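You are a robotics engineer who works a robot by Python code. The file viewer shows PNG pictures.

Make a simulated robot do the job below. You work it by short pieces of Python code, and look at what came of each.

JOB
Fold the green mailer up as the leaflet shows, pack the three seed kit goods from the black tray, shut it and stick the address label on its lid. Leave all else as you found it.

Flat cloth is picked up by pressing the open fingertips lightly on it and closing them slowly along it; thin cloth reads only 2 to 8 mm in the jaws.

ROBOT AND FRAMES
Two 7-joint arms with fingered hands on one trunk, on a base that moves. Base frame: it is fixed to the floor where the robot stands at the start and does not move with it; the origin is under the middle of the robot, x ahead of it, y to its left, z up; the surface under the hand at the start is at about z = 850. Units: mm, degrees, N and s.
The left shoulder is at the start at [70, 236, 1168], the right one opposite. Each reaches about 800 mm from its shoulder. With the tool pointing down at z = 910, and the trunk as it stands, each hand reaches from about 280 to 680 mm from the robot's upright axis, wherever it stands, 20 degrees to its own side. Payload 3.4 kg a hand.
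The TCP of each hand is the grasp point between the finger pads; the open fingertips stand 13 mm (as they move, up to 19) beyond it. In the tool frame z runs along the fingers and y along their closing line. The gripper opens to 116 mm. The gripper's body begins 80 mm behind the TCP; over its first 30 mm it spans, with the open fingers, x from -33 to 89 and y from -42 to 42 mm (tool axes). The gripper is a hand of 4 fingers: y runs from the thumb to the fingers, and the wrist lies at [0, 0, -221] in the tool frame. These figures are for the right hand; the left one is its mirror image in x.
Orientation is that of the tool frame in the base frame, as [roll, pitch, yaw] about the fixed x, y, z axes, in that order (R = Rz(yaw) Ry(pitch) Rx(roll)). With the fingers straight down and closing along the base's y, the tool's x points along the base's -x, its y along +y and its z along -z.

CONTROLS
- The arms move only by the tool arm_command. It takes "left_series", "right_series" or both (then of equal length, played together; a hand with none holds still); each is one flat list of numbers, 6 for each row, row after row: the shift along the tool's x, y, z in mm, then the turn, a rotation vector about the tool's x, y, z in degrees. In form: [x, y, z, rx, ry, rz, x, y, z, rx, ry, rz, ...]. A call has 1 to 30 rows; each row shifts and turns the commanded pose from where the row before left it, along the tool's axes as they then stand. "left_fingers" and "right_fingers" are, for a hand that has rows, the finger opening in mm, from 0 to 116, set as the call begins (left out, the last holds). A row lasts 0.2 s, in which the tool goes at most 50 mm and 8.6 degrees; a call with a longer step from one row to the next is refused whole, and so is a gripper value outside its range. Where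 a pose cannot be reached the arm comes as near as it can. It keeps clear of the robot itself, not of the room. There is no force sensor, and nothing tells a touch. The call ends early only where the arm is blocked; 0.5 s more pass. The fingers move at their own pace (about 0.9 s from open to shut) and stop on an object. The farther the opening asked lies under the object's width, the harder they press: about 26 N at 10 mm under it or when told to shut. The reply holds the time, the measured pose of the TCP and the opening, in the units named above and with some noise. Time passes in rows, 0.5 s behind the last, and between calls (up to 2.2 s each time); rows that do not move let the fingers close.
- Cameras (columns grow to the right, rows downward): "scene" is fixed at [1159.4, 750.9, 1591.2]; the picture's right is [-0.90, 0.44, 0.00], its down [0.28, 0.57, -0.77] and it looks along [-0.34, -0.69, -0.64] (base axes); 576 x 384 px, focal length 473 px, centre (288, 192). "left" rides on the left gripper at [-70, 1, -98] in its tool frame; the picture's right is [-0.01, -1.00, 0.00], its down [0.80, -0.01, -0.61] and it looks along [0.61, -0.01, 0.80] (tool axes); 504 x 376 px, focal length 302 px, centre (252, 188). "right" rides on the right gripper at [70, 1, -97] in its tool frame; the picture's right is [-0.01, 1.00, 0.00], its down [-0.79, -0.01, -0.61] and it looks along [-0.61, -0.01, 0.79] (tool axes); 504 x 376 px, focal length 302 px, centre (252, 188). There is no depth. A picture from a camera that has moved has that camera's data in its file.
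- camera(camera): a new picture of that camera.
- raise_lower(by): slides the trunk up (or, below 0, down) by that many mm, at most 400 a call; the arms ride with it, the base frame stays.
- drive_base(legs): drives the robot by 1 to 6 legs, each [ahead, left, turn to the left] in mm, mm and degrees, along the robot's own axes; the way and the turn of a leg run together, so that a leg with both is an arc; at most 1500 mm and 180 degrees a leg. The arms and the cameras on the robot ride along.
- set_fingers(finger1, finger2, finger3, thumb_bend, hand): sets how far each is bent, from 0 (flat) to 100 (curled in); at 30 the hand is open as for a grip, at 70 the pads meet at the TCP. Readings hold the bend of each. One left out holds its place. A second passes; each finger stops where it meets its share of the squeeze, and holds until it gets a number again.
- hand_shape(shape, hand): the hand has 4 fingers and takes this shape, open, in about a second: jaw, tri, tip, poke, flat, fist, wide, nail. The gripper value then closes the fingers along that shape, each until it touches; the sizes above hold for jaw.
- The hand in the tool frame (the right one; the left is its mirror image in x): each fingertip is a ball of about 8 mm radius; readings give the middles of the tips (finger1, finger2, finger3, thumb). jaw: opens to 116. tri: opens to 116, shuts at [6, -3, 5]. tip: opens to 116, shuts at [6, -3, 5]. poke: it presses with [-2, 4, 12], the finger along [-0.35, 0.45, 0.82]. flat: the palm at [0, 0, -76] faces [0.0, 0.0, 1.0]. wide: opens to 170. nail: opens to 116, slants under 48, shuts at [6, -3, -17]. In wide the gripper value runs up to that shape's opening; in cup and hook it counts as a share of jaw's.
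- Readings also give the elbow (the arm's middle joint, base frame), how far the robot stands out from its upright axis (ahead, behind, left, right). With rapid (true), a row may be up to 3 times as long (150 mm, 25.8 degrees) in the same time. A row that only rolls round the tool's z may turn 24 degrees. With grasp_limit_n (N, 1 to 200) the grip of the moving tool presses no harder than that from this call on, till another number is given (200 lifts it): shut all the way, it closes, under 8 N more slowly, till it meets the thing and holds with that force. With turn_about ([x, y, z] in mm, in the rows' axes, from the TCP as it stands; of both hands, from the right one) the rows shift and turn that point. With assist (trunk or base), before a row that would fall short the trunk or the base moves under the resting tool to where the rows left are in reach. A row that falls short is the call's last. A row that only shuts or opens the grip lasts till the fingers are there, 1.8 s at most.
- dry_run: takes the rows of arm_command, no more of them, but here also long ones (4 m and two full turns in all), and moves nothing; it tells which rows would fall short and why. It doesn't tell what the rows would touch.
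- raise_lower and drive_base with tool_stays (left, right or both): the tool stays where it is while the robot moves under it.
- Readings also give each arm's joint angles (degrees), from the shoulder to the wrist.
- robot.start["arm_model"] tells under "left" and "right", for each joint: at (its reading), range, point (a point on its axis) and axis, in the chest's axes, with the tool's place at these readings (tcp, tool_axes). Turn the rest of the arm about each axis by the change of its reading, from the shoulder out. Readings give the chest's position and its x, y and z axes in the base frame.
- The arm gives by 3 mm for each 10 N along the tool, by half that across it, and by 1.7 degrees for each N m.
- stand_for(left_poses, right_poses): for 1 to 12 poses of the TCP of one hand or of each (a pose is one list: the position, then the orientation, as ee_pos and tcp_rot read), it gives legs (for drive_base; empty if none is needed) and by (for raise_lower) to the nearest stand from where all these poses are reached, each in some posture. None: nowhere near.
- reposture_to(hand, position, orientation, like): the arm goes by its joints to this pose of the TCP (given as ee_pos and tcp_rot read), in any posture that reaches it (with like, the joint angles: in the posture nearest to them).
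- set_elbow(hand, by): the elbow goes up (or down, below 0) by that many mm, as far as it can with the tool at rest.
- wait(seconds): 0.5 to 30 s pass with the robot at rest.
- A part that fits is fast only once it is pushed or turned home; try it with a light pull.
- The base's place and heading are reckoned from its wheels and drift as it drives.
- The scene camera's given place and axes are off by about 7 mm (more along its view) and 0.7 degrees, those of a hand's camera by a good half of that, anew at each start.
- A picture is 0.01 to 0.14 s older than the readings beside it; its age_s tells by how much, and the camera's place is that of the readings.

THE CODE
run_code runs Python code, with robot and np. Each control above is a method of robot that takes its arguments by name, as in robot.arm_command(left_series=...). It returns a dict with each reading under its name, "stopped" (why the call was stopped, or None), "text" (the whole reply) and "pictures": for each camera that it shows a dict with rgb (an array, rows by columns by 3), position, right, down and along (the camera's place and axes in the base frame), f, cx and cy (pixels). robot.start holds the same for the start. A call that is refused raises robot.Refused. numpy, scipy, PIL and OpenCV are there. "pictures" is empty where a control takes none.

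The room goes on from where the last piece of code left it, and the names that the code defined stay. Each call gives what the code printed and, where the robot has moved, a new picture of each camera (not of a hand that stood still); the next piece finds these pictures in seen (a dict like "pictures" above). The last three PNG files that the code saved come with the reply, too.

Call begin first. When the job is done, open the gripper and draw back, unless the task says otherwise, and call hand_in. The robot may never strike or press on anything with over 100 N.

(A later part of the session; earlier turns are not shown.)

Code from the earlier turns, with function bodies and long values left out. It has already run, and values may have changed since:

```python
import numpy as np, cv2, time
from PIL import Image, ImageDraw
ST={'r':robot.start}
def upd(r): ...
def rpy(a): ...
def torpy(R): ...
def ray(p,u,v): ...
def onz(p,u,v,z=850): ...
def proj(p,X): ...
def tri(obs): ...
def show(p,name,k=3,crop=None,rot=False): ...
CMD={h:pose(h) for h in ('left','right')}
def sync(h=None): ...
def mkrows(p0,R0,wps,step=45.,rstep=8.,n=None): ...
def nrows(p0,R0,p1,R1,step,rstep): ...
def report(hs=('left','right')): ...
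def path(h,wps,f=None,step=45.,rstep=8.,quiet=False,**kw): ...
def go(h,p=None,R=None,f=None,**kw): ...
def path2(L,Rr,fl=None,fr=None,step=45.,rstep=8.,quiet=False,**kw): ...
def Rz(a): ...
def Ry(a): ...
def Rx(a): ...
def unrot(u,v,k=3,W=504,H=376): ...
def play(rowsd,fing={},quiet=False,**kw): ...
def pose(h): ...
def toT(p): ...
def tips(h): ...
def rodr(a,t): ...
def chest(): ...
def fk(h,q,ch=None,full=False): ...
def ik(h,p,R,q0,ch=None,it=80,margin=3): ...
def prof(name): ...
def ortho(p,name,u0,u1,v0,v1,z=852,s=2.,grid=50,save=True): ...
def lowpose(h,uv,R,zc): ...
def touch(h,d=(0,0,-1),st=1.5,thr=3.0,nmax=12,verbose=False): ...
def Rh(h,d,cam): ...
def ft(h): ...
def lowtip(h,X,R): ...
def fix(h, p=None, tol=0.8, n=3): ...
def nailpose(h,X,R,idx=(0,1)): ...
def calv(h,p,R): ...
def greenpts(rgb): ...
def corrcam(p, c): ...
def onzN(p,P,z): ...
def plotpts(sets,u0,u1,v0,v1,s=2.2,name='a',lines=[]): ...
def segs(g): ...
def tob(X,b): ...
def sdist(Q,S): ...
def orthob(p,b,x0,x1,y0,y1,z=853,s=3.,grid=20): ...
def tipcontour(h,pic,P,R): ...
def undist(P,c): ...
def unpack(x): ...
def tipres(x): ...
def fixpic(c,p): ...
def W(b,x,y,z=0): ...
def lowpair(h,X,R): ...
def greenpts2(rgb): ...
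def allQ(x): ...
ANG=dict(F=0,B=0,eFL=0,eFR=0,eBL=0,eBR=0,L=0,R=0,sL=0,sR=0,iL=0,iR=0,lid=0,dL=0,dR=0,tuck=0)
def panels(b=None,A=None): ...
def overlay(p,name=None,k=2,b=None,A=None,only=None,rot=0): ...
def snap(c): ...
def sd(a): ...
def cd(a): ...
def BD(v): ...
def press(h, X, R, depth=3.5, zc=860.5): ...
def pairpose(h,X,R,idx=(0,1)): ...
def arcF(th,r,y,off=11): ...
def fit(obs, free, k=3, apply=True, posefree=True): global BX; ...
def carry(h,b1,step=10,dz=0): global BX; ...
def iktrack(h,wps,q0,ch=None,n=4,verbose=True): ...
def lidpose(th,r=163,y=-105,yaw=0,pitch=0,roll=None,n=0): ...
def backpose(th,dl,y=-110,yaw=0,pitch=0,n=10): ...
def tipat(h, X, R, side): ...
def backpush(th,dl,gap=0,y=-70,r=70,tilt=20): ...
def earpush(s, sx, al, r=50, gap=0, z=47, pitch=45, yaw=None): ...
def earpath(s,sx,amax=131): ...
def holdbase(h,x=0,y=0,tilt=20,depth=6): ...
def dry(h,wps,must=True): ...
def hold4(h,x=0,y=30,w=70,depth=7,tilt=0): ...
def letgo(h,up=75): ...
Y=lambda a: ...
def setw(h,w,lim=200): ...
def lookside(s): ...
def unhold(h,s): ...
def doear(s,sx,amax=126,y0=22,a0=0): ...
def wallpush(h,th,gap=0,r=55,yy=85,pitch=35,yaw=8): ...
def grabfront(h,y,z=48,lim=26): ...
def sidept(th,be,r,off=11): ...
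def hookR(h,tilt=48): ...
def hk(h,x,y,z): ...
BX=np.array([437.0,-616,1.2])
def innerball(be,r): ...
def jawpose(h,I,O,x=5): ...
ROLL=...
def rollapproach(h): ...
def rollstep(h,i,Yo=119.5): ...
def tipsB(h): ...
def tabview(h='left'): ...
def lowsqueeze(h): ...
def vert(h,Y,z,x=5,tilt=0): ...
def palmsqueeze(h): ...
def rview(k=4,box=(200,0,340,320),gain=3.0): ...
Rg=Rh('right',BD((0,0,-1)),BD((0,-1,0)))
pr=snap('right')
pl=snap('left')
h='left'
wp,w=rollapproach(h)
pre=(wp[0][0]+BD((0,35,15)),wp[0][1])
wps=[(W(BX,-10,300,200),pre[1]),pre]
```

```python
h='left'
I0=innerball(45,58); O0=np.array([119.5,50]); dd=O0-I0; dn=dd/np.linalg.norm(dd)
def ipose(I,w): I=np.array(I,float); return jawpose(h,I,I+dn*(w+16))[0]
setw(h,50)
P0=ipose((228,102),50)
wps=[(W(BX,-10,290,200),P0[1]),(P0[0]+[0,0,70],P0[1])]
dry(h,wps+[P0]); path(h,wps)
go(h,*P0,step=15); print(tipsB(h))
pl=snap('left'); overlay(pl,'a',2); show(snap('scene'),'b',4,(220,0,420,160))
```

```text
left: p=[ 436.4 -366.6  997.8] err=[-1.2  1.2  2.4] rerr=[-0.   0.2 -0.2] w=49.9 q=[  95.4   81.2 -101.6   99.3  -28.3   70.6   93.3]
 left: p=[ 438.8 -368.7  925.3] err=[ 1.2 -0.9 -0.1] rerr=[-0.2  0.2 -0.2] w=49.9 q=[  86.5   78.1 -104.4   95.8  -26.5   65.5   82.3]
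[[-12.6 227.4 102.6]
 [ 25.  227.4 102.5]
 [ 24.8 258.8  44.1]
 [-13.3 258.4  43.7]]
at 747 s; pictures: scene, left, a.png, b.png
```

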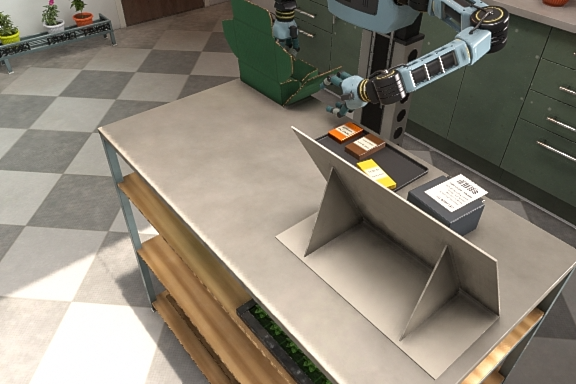

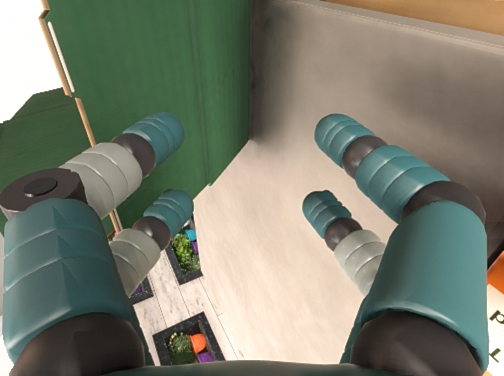

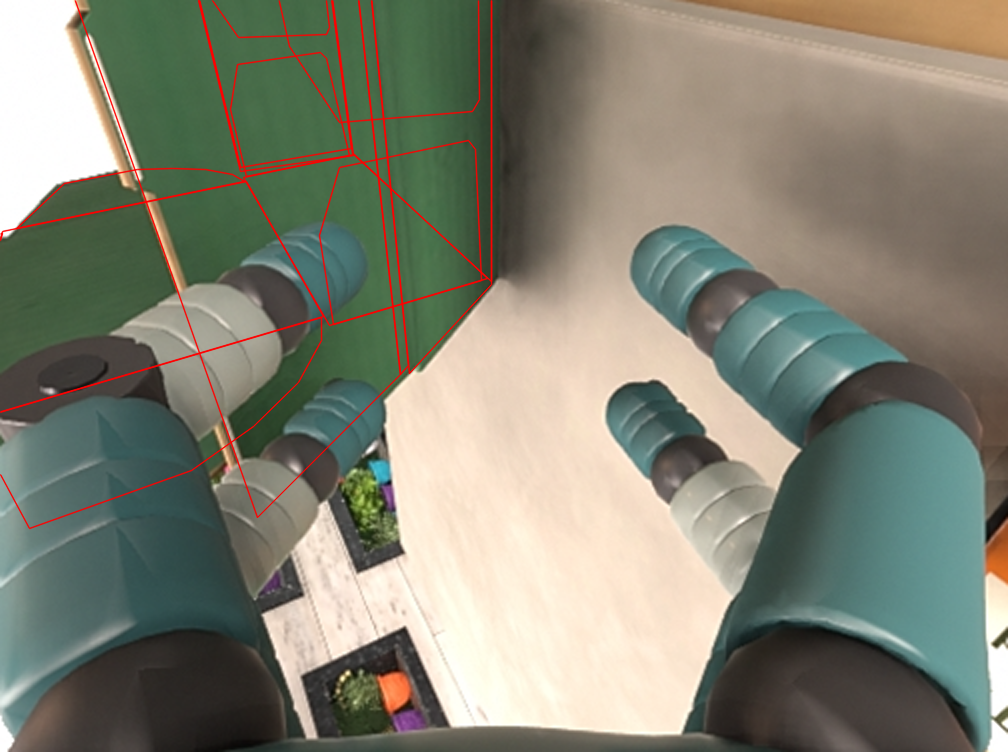

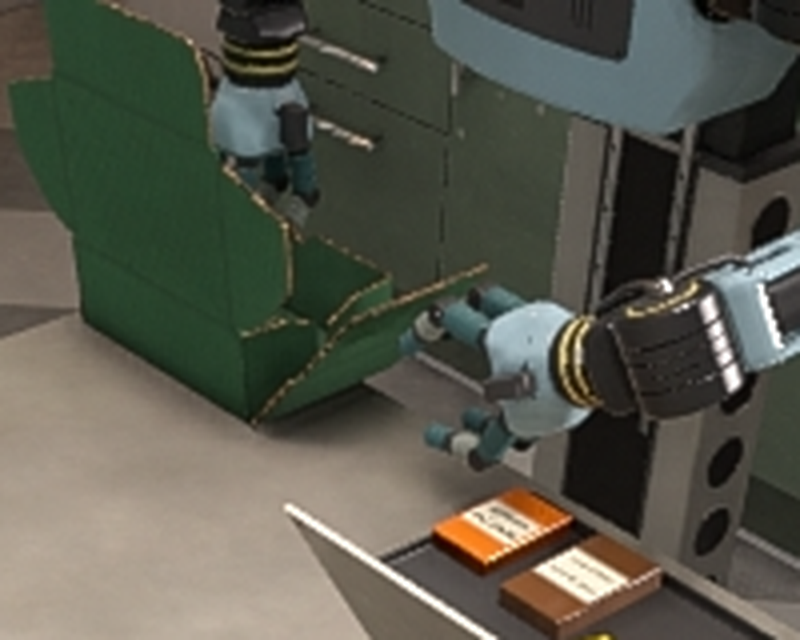

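```python
path(h,[ipose(sidept(55,5,58),50),ipose(sidept(66,18,58),50)],step=10,quiet=True); print(tipsB(h)[:,1:].ravel())
go(h,*ipose(sidept(72,23,58),81),f=81,step=4,quiet=True); upd(robot.wait(seconds=0.5)); print(tipsB(h)[:,1:].ravel())
path(h,wp[3:],step=8); print(tipsB(h)[:,1:].ravel())
ANG.update(L=90,sL=22,iL=23)
pl=snap('left'); overlay(pl,'a',2,only=['L','sL','iL','eFL','eBL']); show(snap('scene'),'b',4,(220,0,420,160))
```

```text
[159.  136.6 159.  136.6 190.6  78.3 190.2  77.8]
[138.9 140.2 138.7 139.9 184.7  56.5 185.3  56.4]
 left: p=[ 438.6 -515.9  944. ] err=[-2.1 -0.7 -0.9] rerr=[-0.2 -0.  -0.3] w=81.5 q=[  87.4   65.9 -102.1  109.8  -33.4   44.2  100.5]
[ 72.5 134.9  72.4 132.9 118.4  49.4 119.   49.3]
at 753 s; pictures: scene, left, a.png, b.png
```

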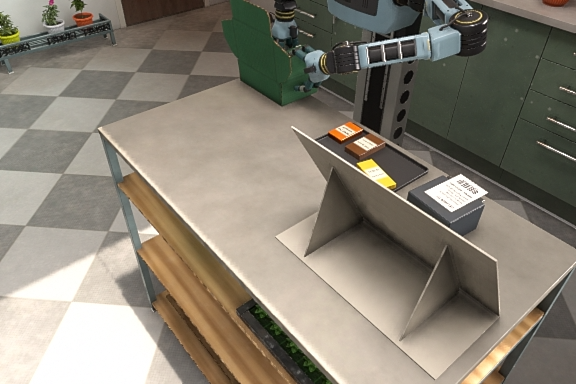

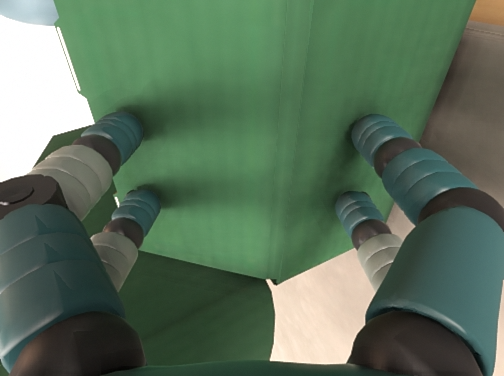

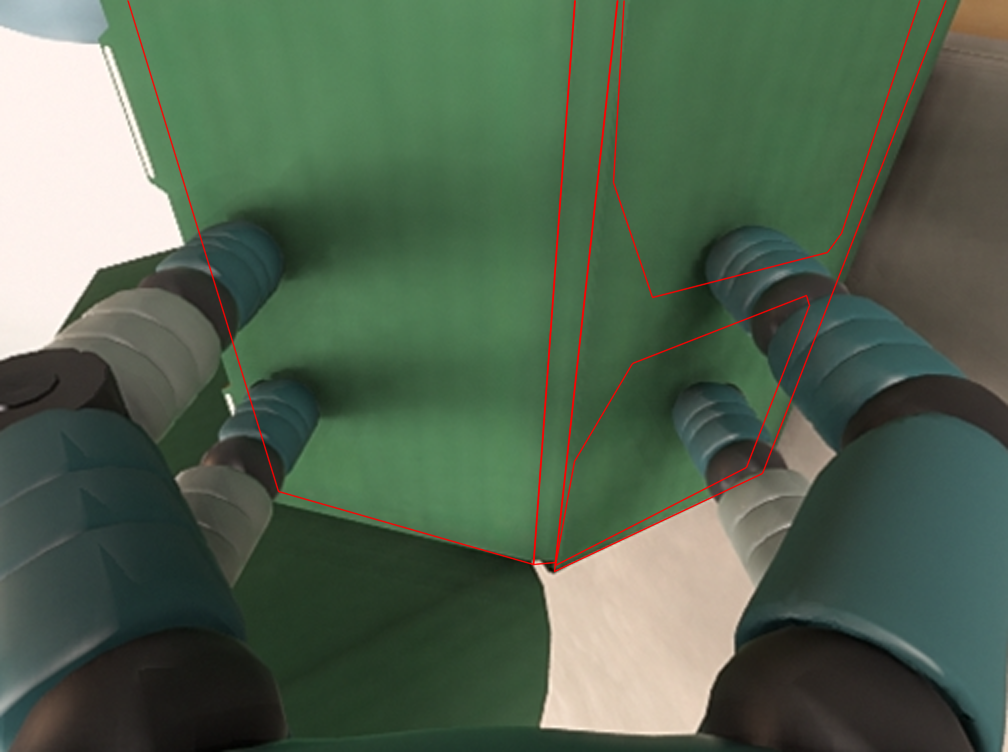

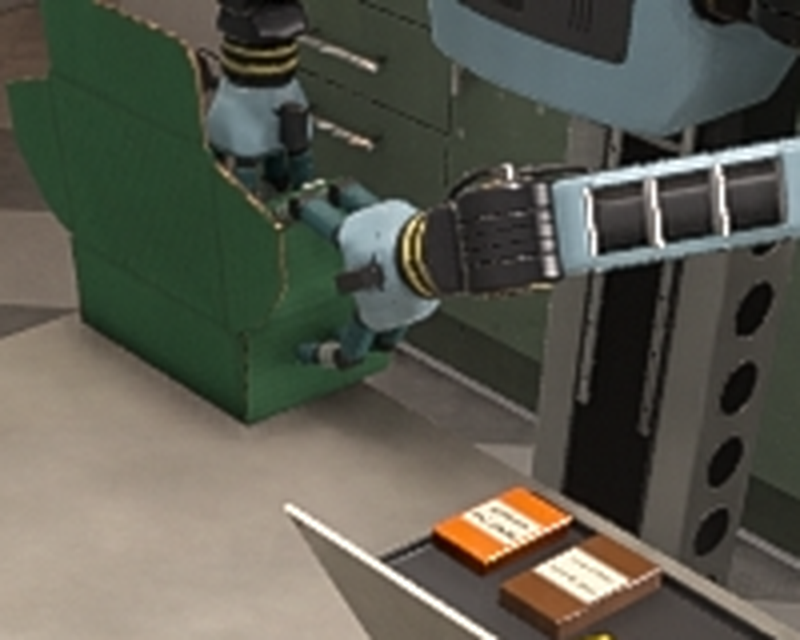

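```python
for i in range(1,6): rollstep(h,i,120.5)
ANG.update(L=90,sL=57,iL=57)
pl=snap('left'); overlay(pl,'a',2,only=['L','sL','iL','F','B']); show(snap('right'),'b',2)
```

```text
60 err [-0.6 -1.3 -0.1] w 79.2 81.4
75 err [-0.6 -1.2  0.6] w 75.6 78.8
90 err [-0.3 -0.2 -1. ] w 70.8 57.0
102 err [ 0.1 -3.3 -0.4] w 66.0 66.9
114 err [-1.3 -2.3 -1.2] w 60.5 56.5
at 760 s; pictures: scene, left, a.png, b.png
```

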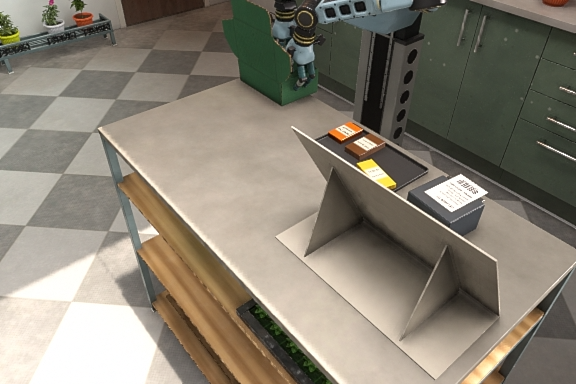

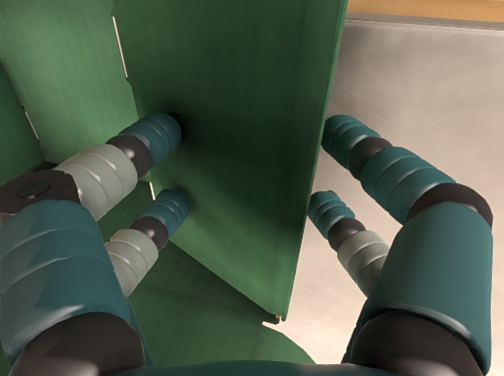

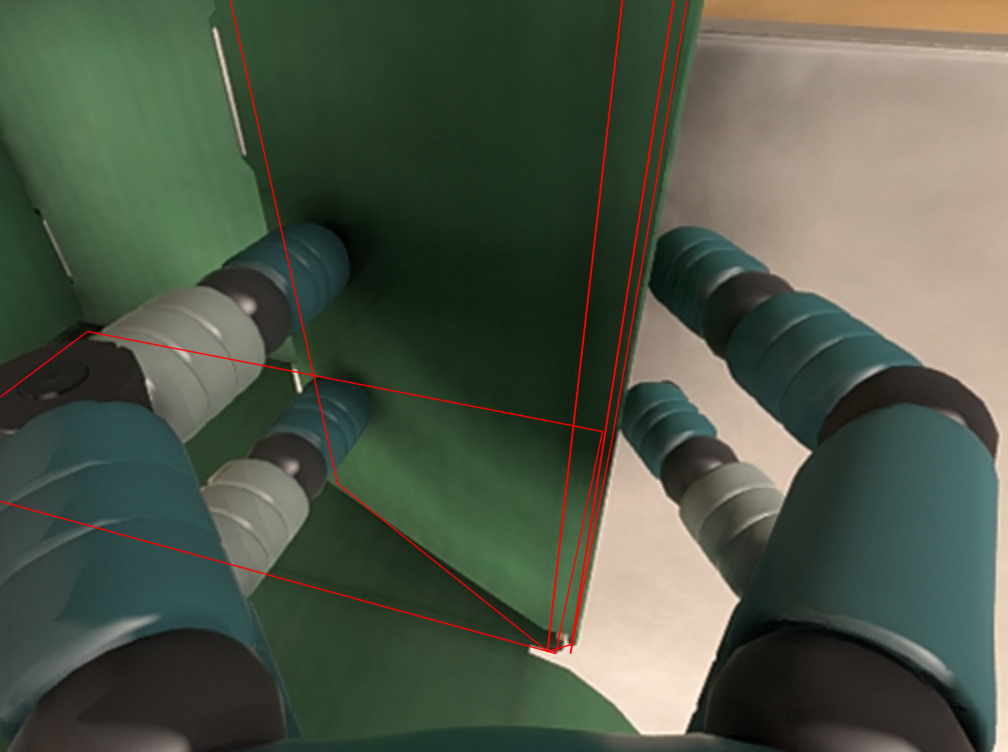

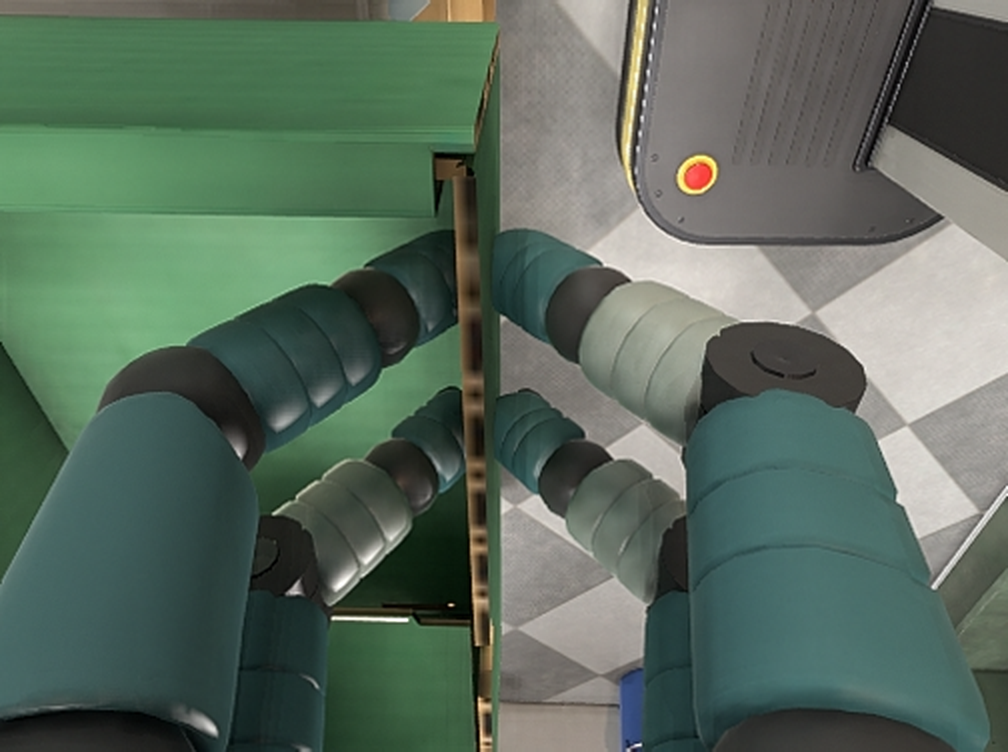

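```python
for i in range(6,11): rollstep(h,i,120.5)
show(snap('right'),'a',2); show(snap('left'),'b',2); print(tipsB(h))
```

```text
126 err [-2.  -2.   0.6] w 53.8 58.6
138 err [-1.  -1.5  0.3] w 45.7 45.1
150 err [-0.4  0.2  0.1] w 35.4 29.5
162 err [-0.6 -1.3 -0. ] w 25.6 24.4
172 err [-1.5 -3.5  2.6] w 18.0 23.6
[[-15.8  83.5  44.9]
 [ 22.1  82.5  44.1]
 [ 22.4 114.   43.4]
 [-14.5 115.1  43.7]]
at 765 s; pictures: scene, left, a.png, b.png
```

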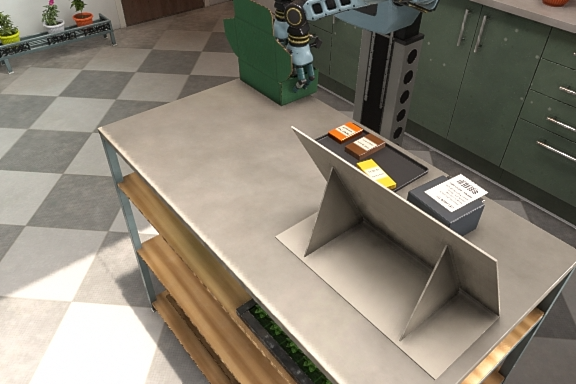

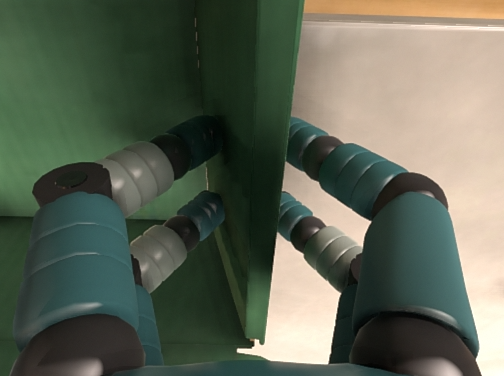

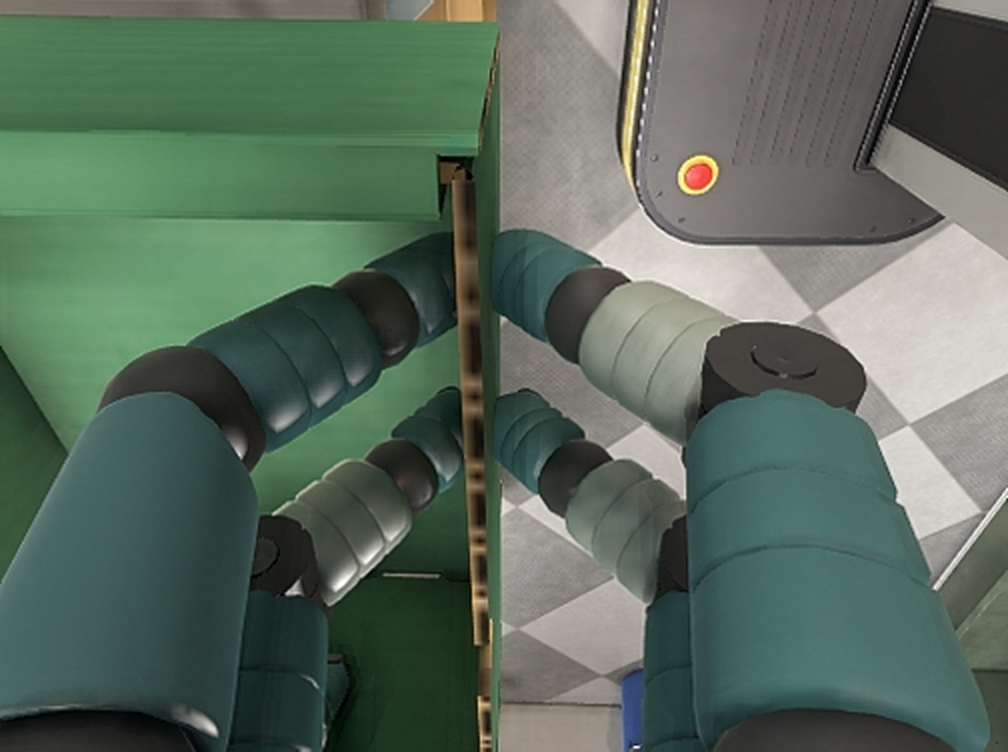

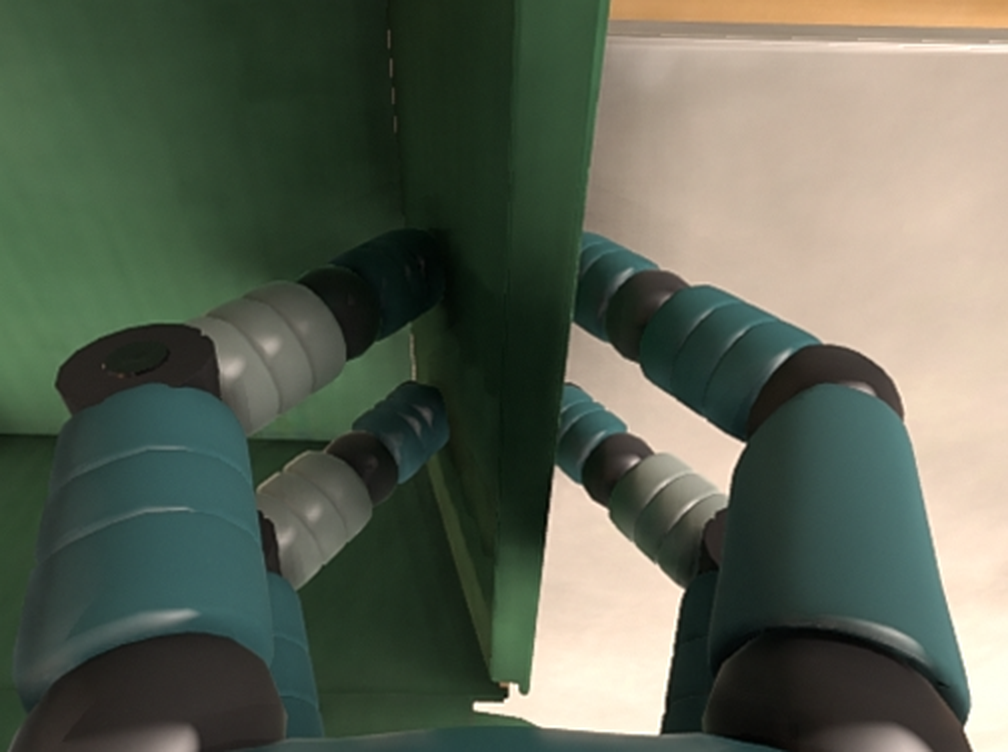

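```python
P,w,_=jawpose(h,(84,30),(122,30)); go(h,*P,step=3,rstep=3,quiet=True); print(tipsB(h)[:,1:].ravel(),ST['r'][h+'_gripper_width'])
P,w,_=jawpose(h,(92,24),(118,24)); go(h,*P,f=10,step=2,quiet=True); upd(robot.wait(seconds=0.7)); print(tipsB(h)[:,1:].ravel(),ST['r'][h+'_gripper_width'],pose(h)[0]-CMD[h][0])
def tabviewR():
    p=snap('right'); return cv2.resize(p['rgb'][256:356,135:269],(756,564),interpolation=cv2.INTER_CUBIC)
Image.fromarray(tabviewR()).save('a.png'); show(snap('left'),'b',2)
```

```text
[ 83.4  42.7  83.8  42.6 114.2  43.  114.8  42.2] 25.0
[ 84.8  43.   85.1  42.6 114.3  42.1 114.9  41.3] 25.8 [-0.5 -5.  14.9]
at 768 s; pictures: scene, a.png, b.png
```

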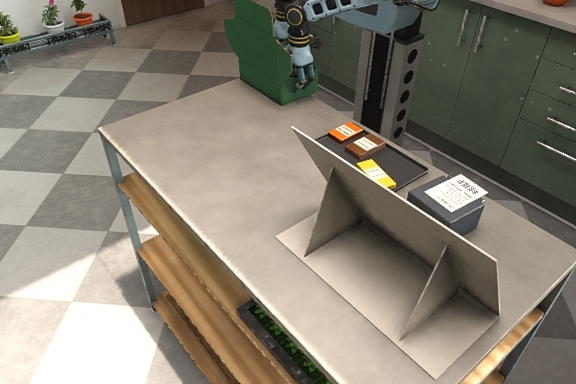

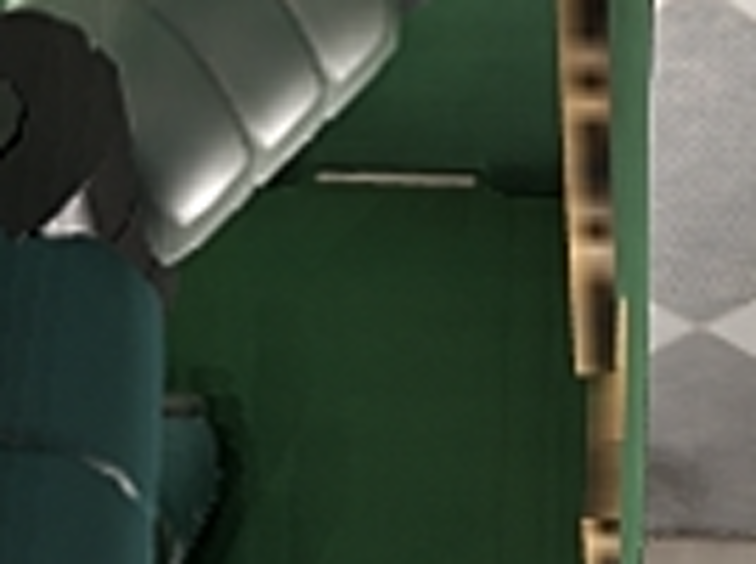

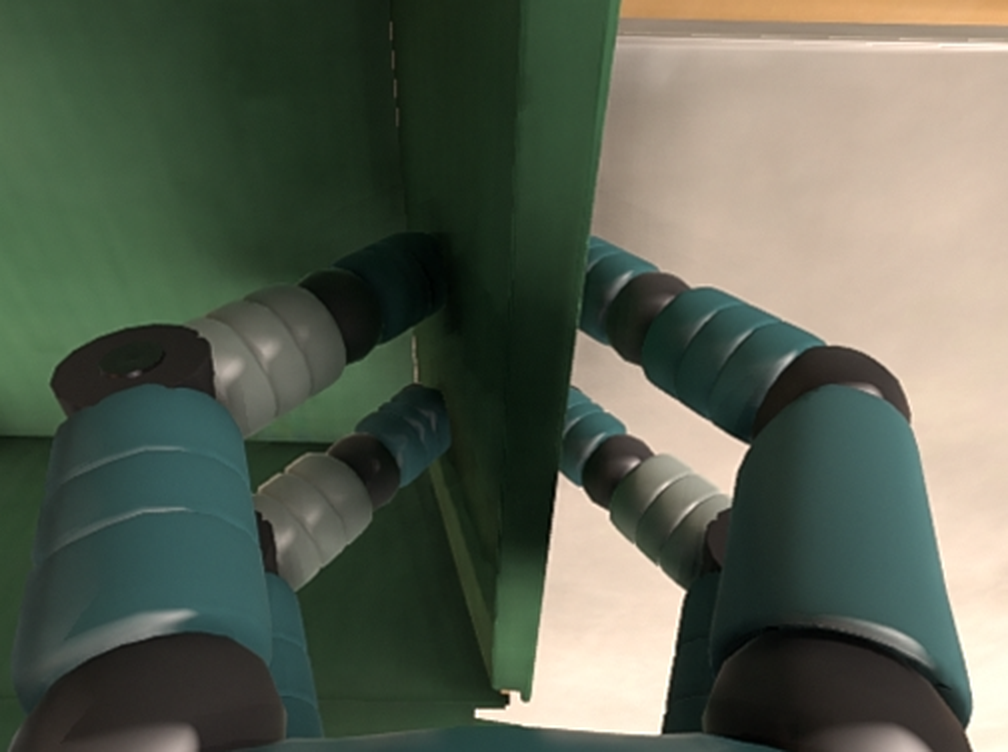

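```python
print(ST['r']['left_fingertips'],ST['r']['left_bend'])
go(h,CMD[h][0]+[0,-3,15],step=4,quiet=True); upd(robot.wait(seconds=0.7)); print(tipsB(h)[:,1:].ravel(),ST['r'][h+'_gripper_width'],pose(h)[0]-CMD[h][0])
print(ST['r']['left_fingertips'],ST['r']['left_bend'])
Image.fromarray(tabviewR()).save('a.png'); show(snap('left'),'b',2)
```

```text
[[-18.6, 15.3, 0.9], [18.7, 14.9, 1.6], [18.9, -14.3, 1.8], [-18.4, -14.8, 2.3]] [66.0, 65.0, 67.0, 62.0]
[ 93.9  42.6  93.7  41.9 112.7  40.3 114.3  42.3] 21.8 [ 0.7  1.  -2.1]
[[-19.1, 9.2, -0.7], [18.9, 9.3, 0.0], [19.1, -9.7, 1.7], [-18.1, -11.2, -0.4]] [71.0, 71.0, 70.0, 64.0]
at 770 s; pictures: scene, left, a.png, b.png
```

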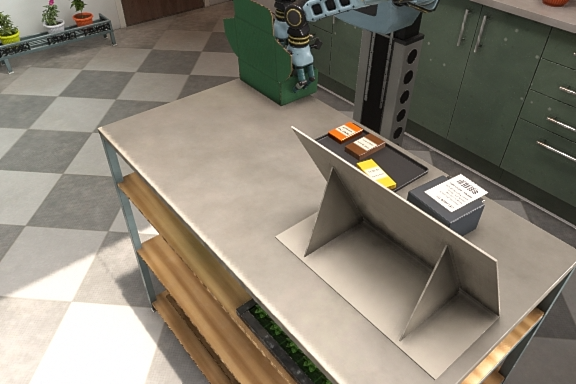

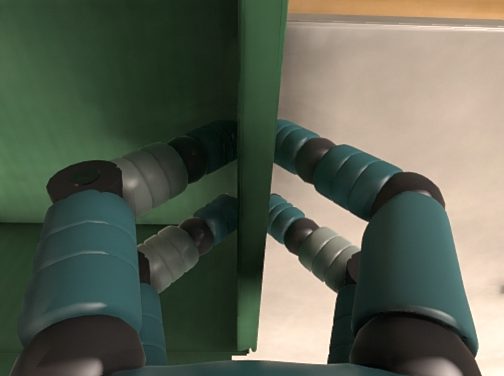

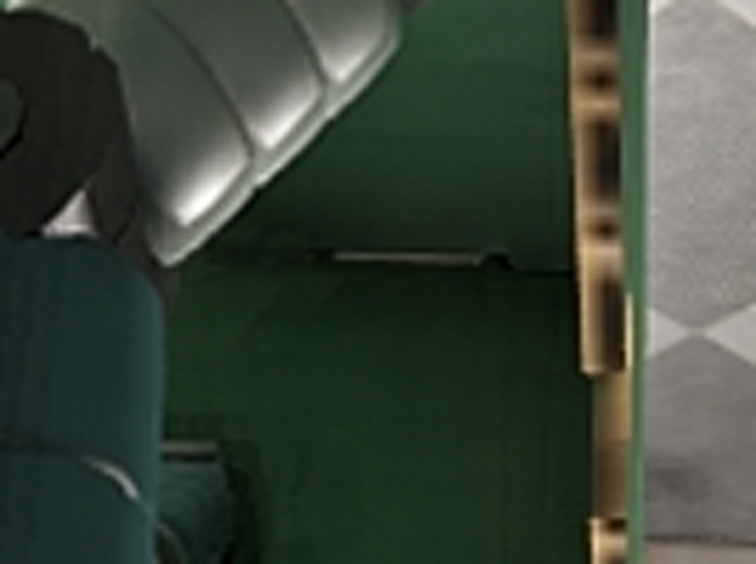

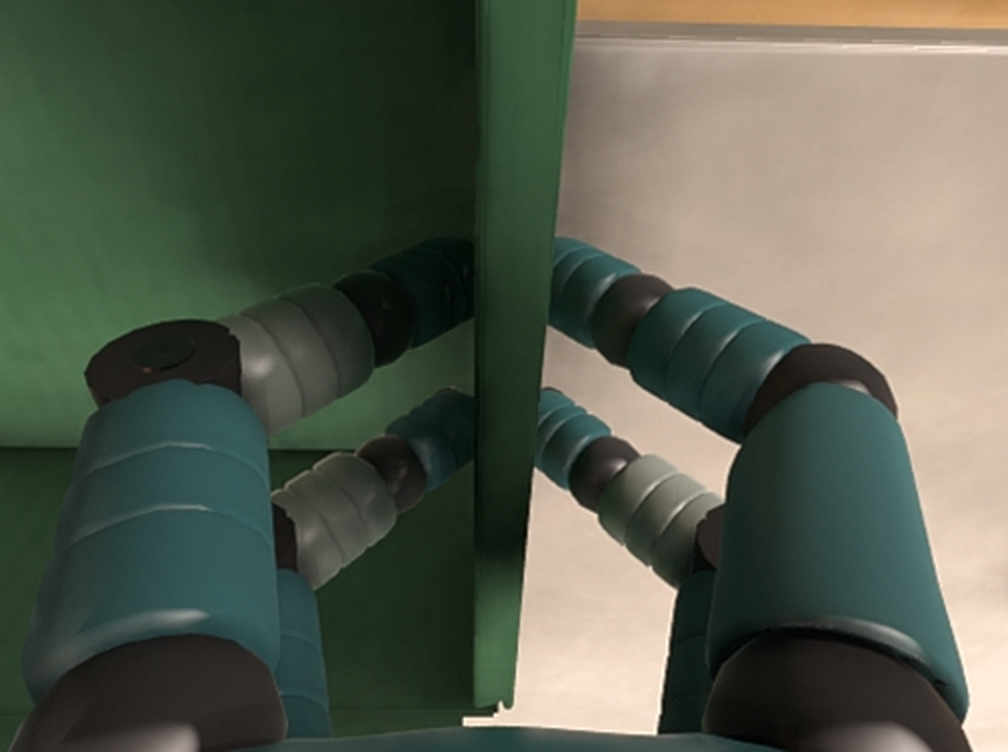

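```python
tv=[tabviewR()[150:350]]
go(h,f=36,quiet=True); upd(robot.wait(seconds=1)); print(tipsB(h)[:,1:].ravel(),ST['r'][h+'_gripper_width'],pose(h)[0]-CMD[h][0])
tv.append(tabviewR()[150:350])
Image.fromarray(np.vstack(tv)).save('a.png'); show(snap('left'),'b',2)
```

```text
[ 75.5  40.1  74.6  39.5 126.9  37.7 126.4  38.6] 35.6 [-1.6 -1.5 -0.6]
at 772 s; pictures: scene, left, a.png, b.png
```

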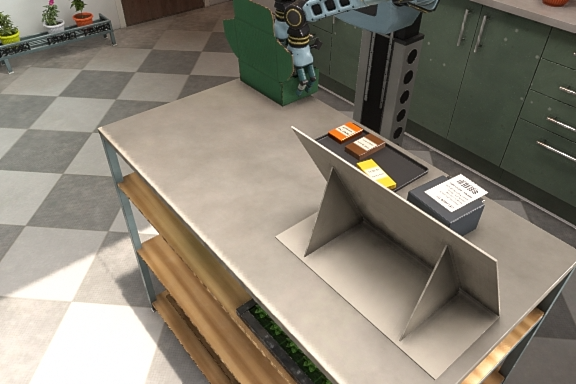

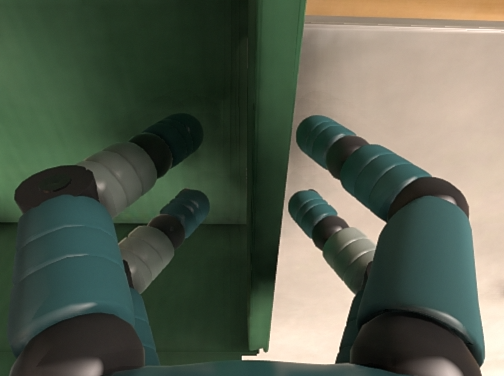

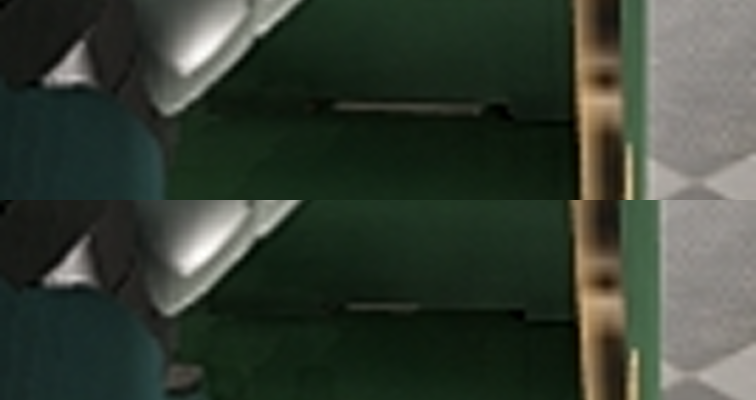

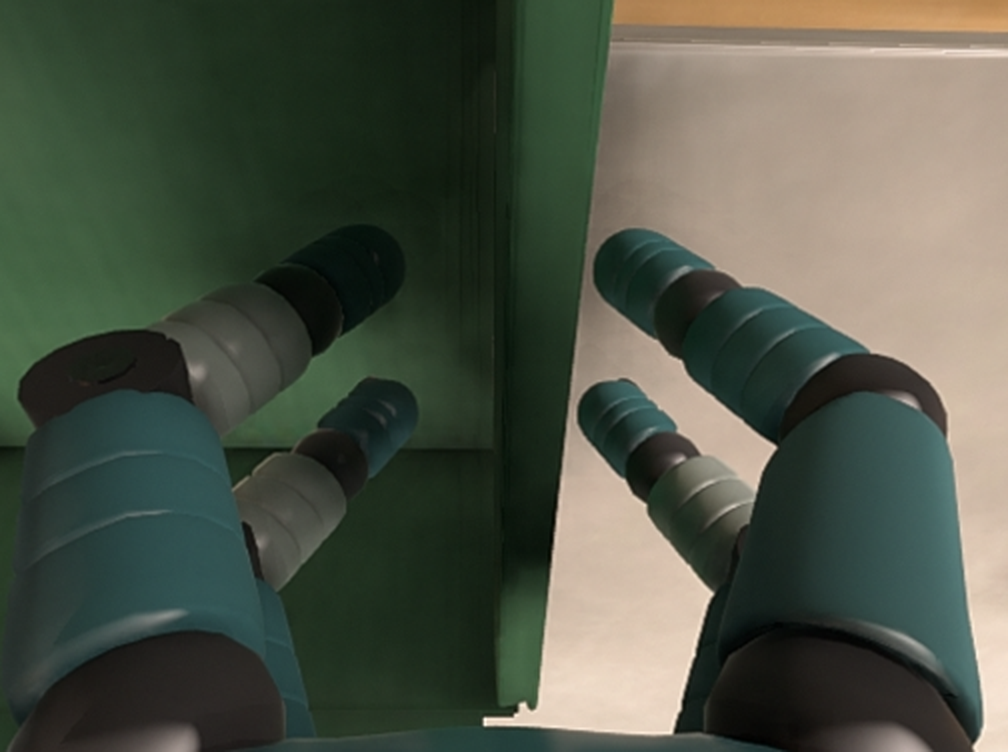

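```python
go(h,CMD[h][0]+[0,0,100],step=20,quiet=True)
go('right',f=24,quiet=True); upd(robot.wait(seconds=0.5)); go('right',CMD['right'][0]+[0,0,100],step=20,grasp_limit_n=200,quiet=True)
setw('right',116)
ANG.update(L=90,sL=90,iL=90,R=90,sR=90,iR=90,eFL=90,eFR=90,eBL=90,eBR=90)
go('left',W(BX,-20,260,190),Rh('left',BD((0,0,-1)),BD((0,1,0))),quiet=True)
go('right',W(BX,-5,-20,110),quiet=True)
pr=snap('right'); show(pr,'a',5,(130,150,380,330))
go('right',W(BX,-20,-260,190),quiet=True)
setw('left',116); go('left',W(BX,-20,20,190),quiet=True); go('left',W(BX,-5,20,110),quiet=True)
pl=snap('left'); show(pl,'b',5,(130,150,380,330))
```

```text
at 788 s; pictures: scene, right, left, a.png, b.png
```

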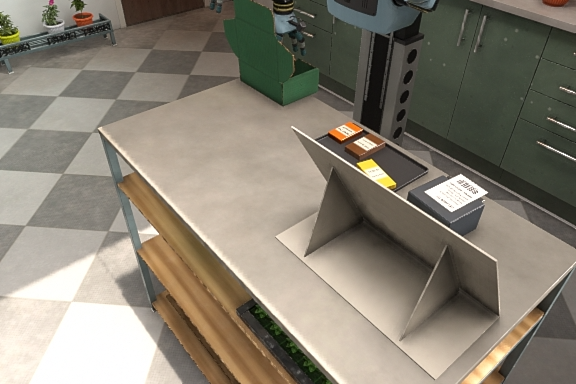

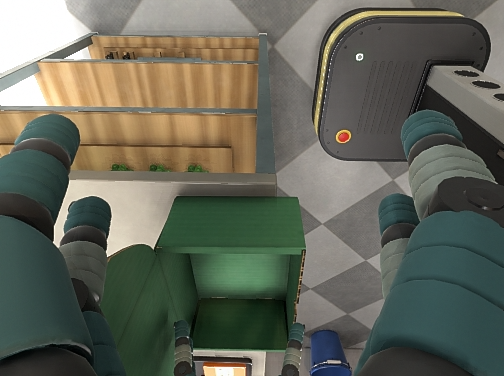

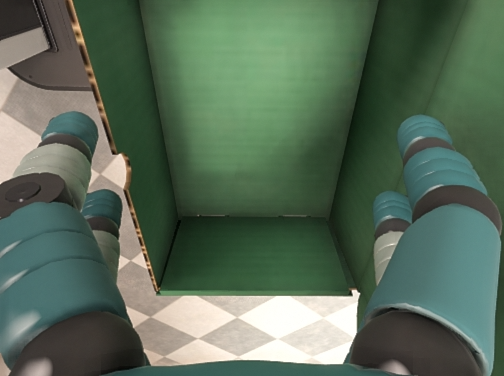

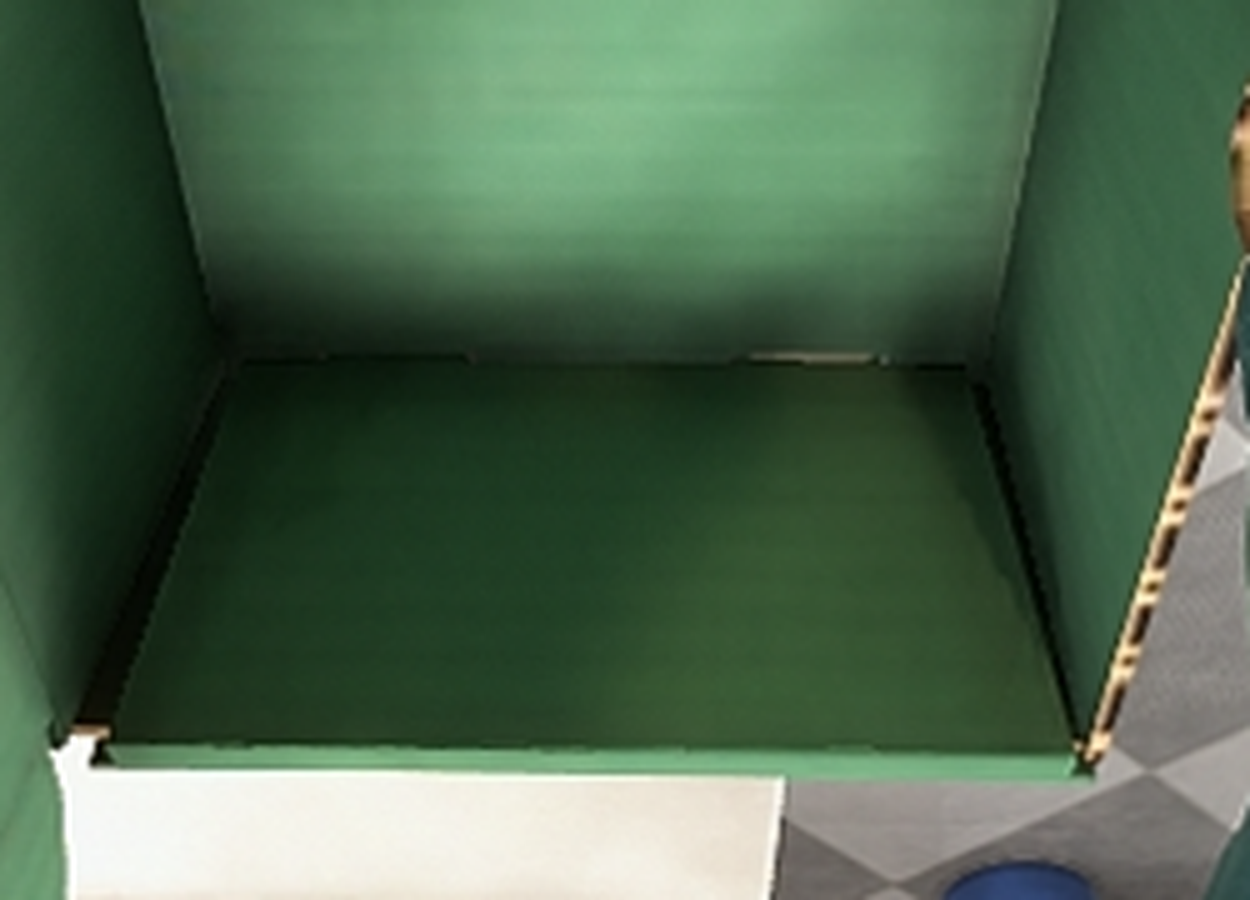

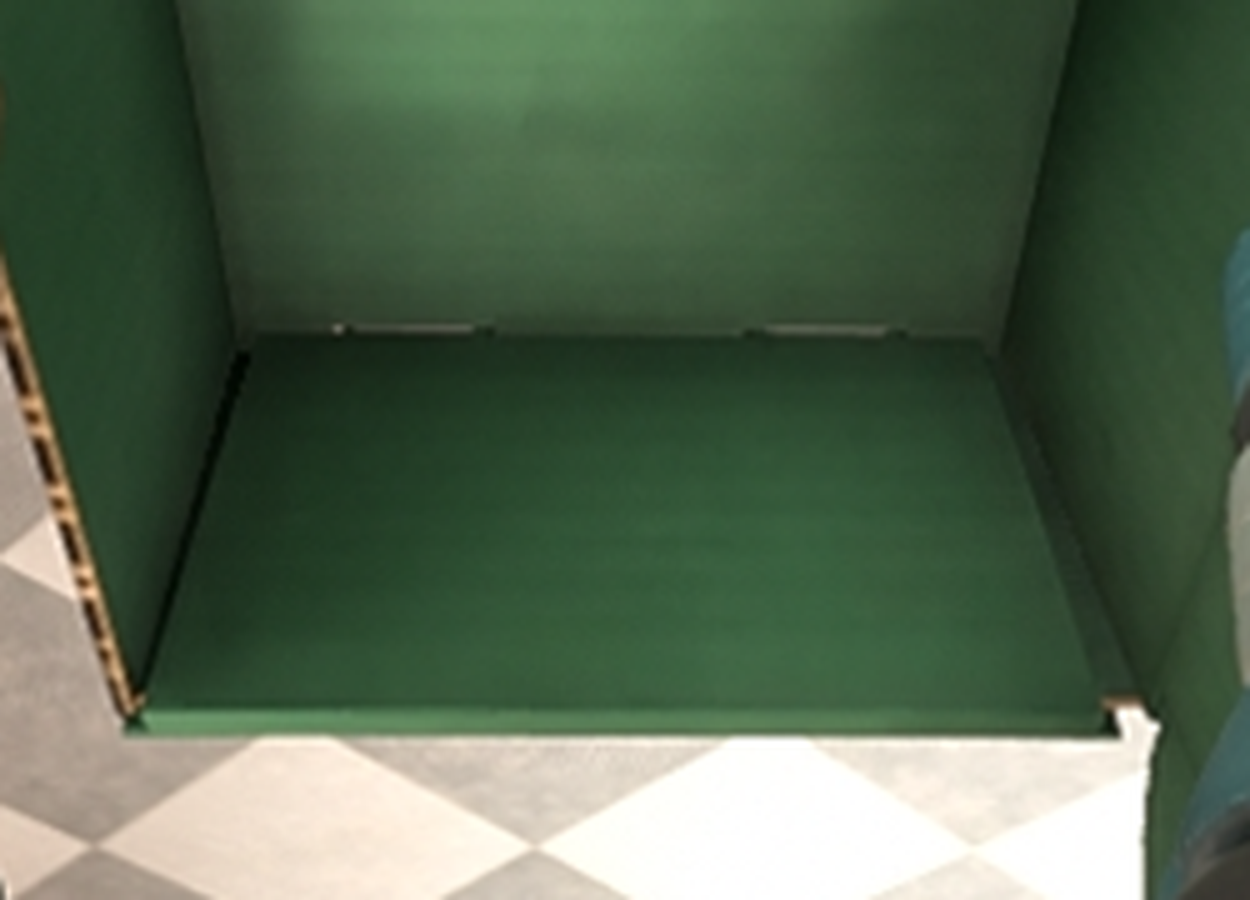

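```python
setw('left',40); go('left',W(BX,-5,20,135),quiet=True); go('left',W(BX,-73,40,135),quiet=True)
pl=snap('left'); overlay(pl,'a',2.5,only=['base','F','B','sL','sR'])
```

```text
at 792 s; pictures: scene, left, a.png
```

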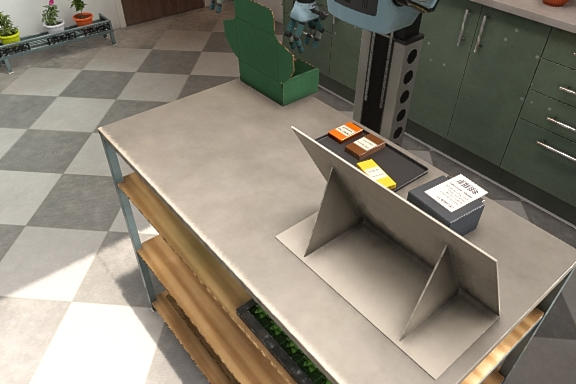

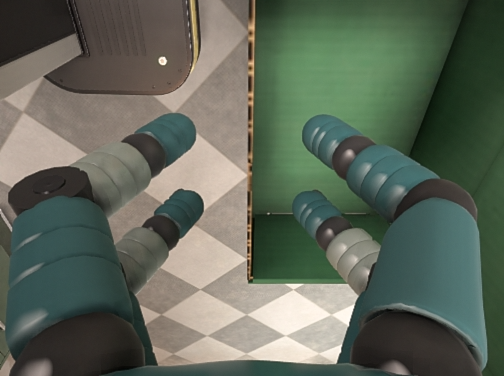

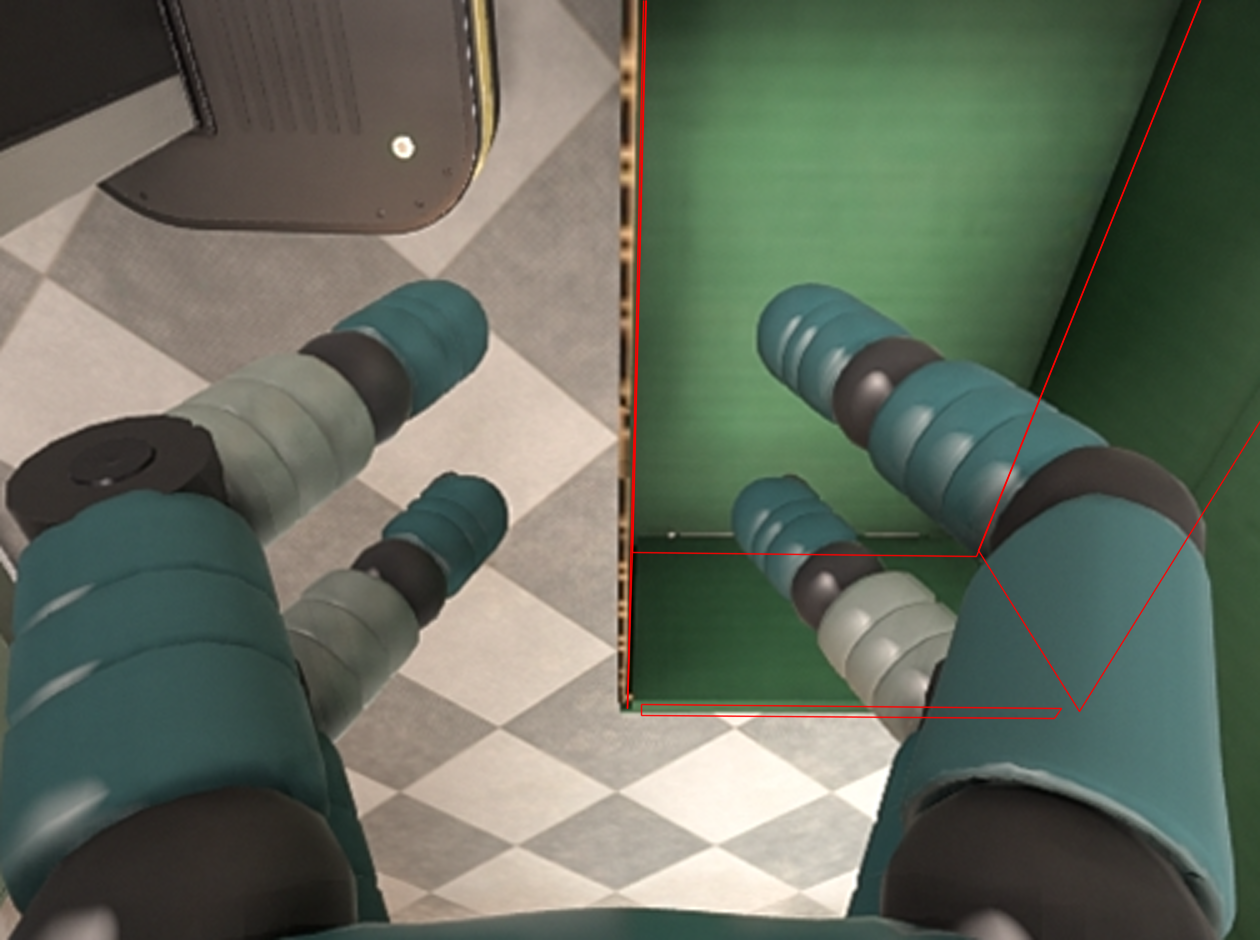

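```python
BX[0]-=1.8; BX[2]=0.8
grabfront('left',40,lim=15)
carry('left',[490,-560,0],step=6)
go('left',f=24,quiet=True); upd(robot.wait(seconds=0.5)); go('left',CMD['left'][0]+[0,0,100],step=20,grasp_limit_n=200,quiet=True)
setw('left',116)
pl=snap('left'); overlay(pl,'a',2.5,only=['base','F','B','sL','sR'])
```

```text
grab [-0.4  0.7 -0.3] 0.6
 left: p=[ 414.4 -520.3  900.4] err=[-2.7 -1.5 -0.6] rerr=[ 0.2  0.1 -0.2] w=0.6 q=[ 115.6   30.5 -119.5  112.6  -76.2   67.6   73.4]
at 805 s; pictures: scene, left, a.png
```

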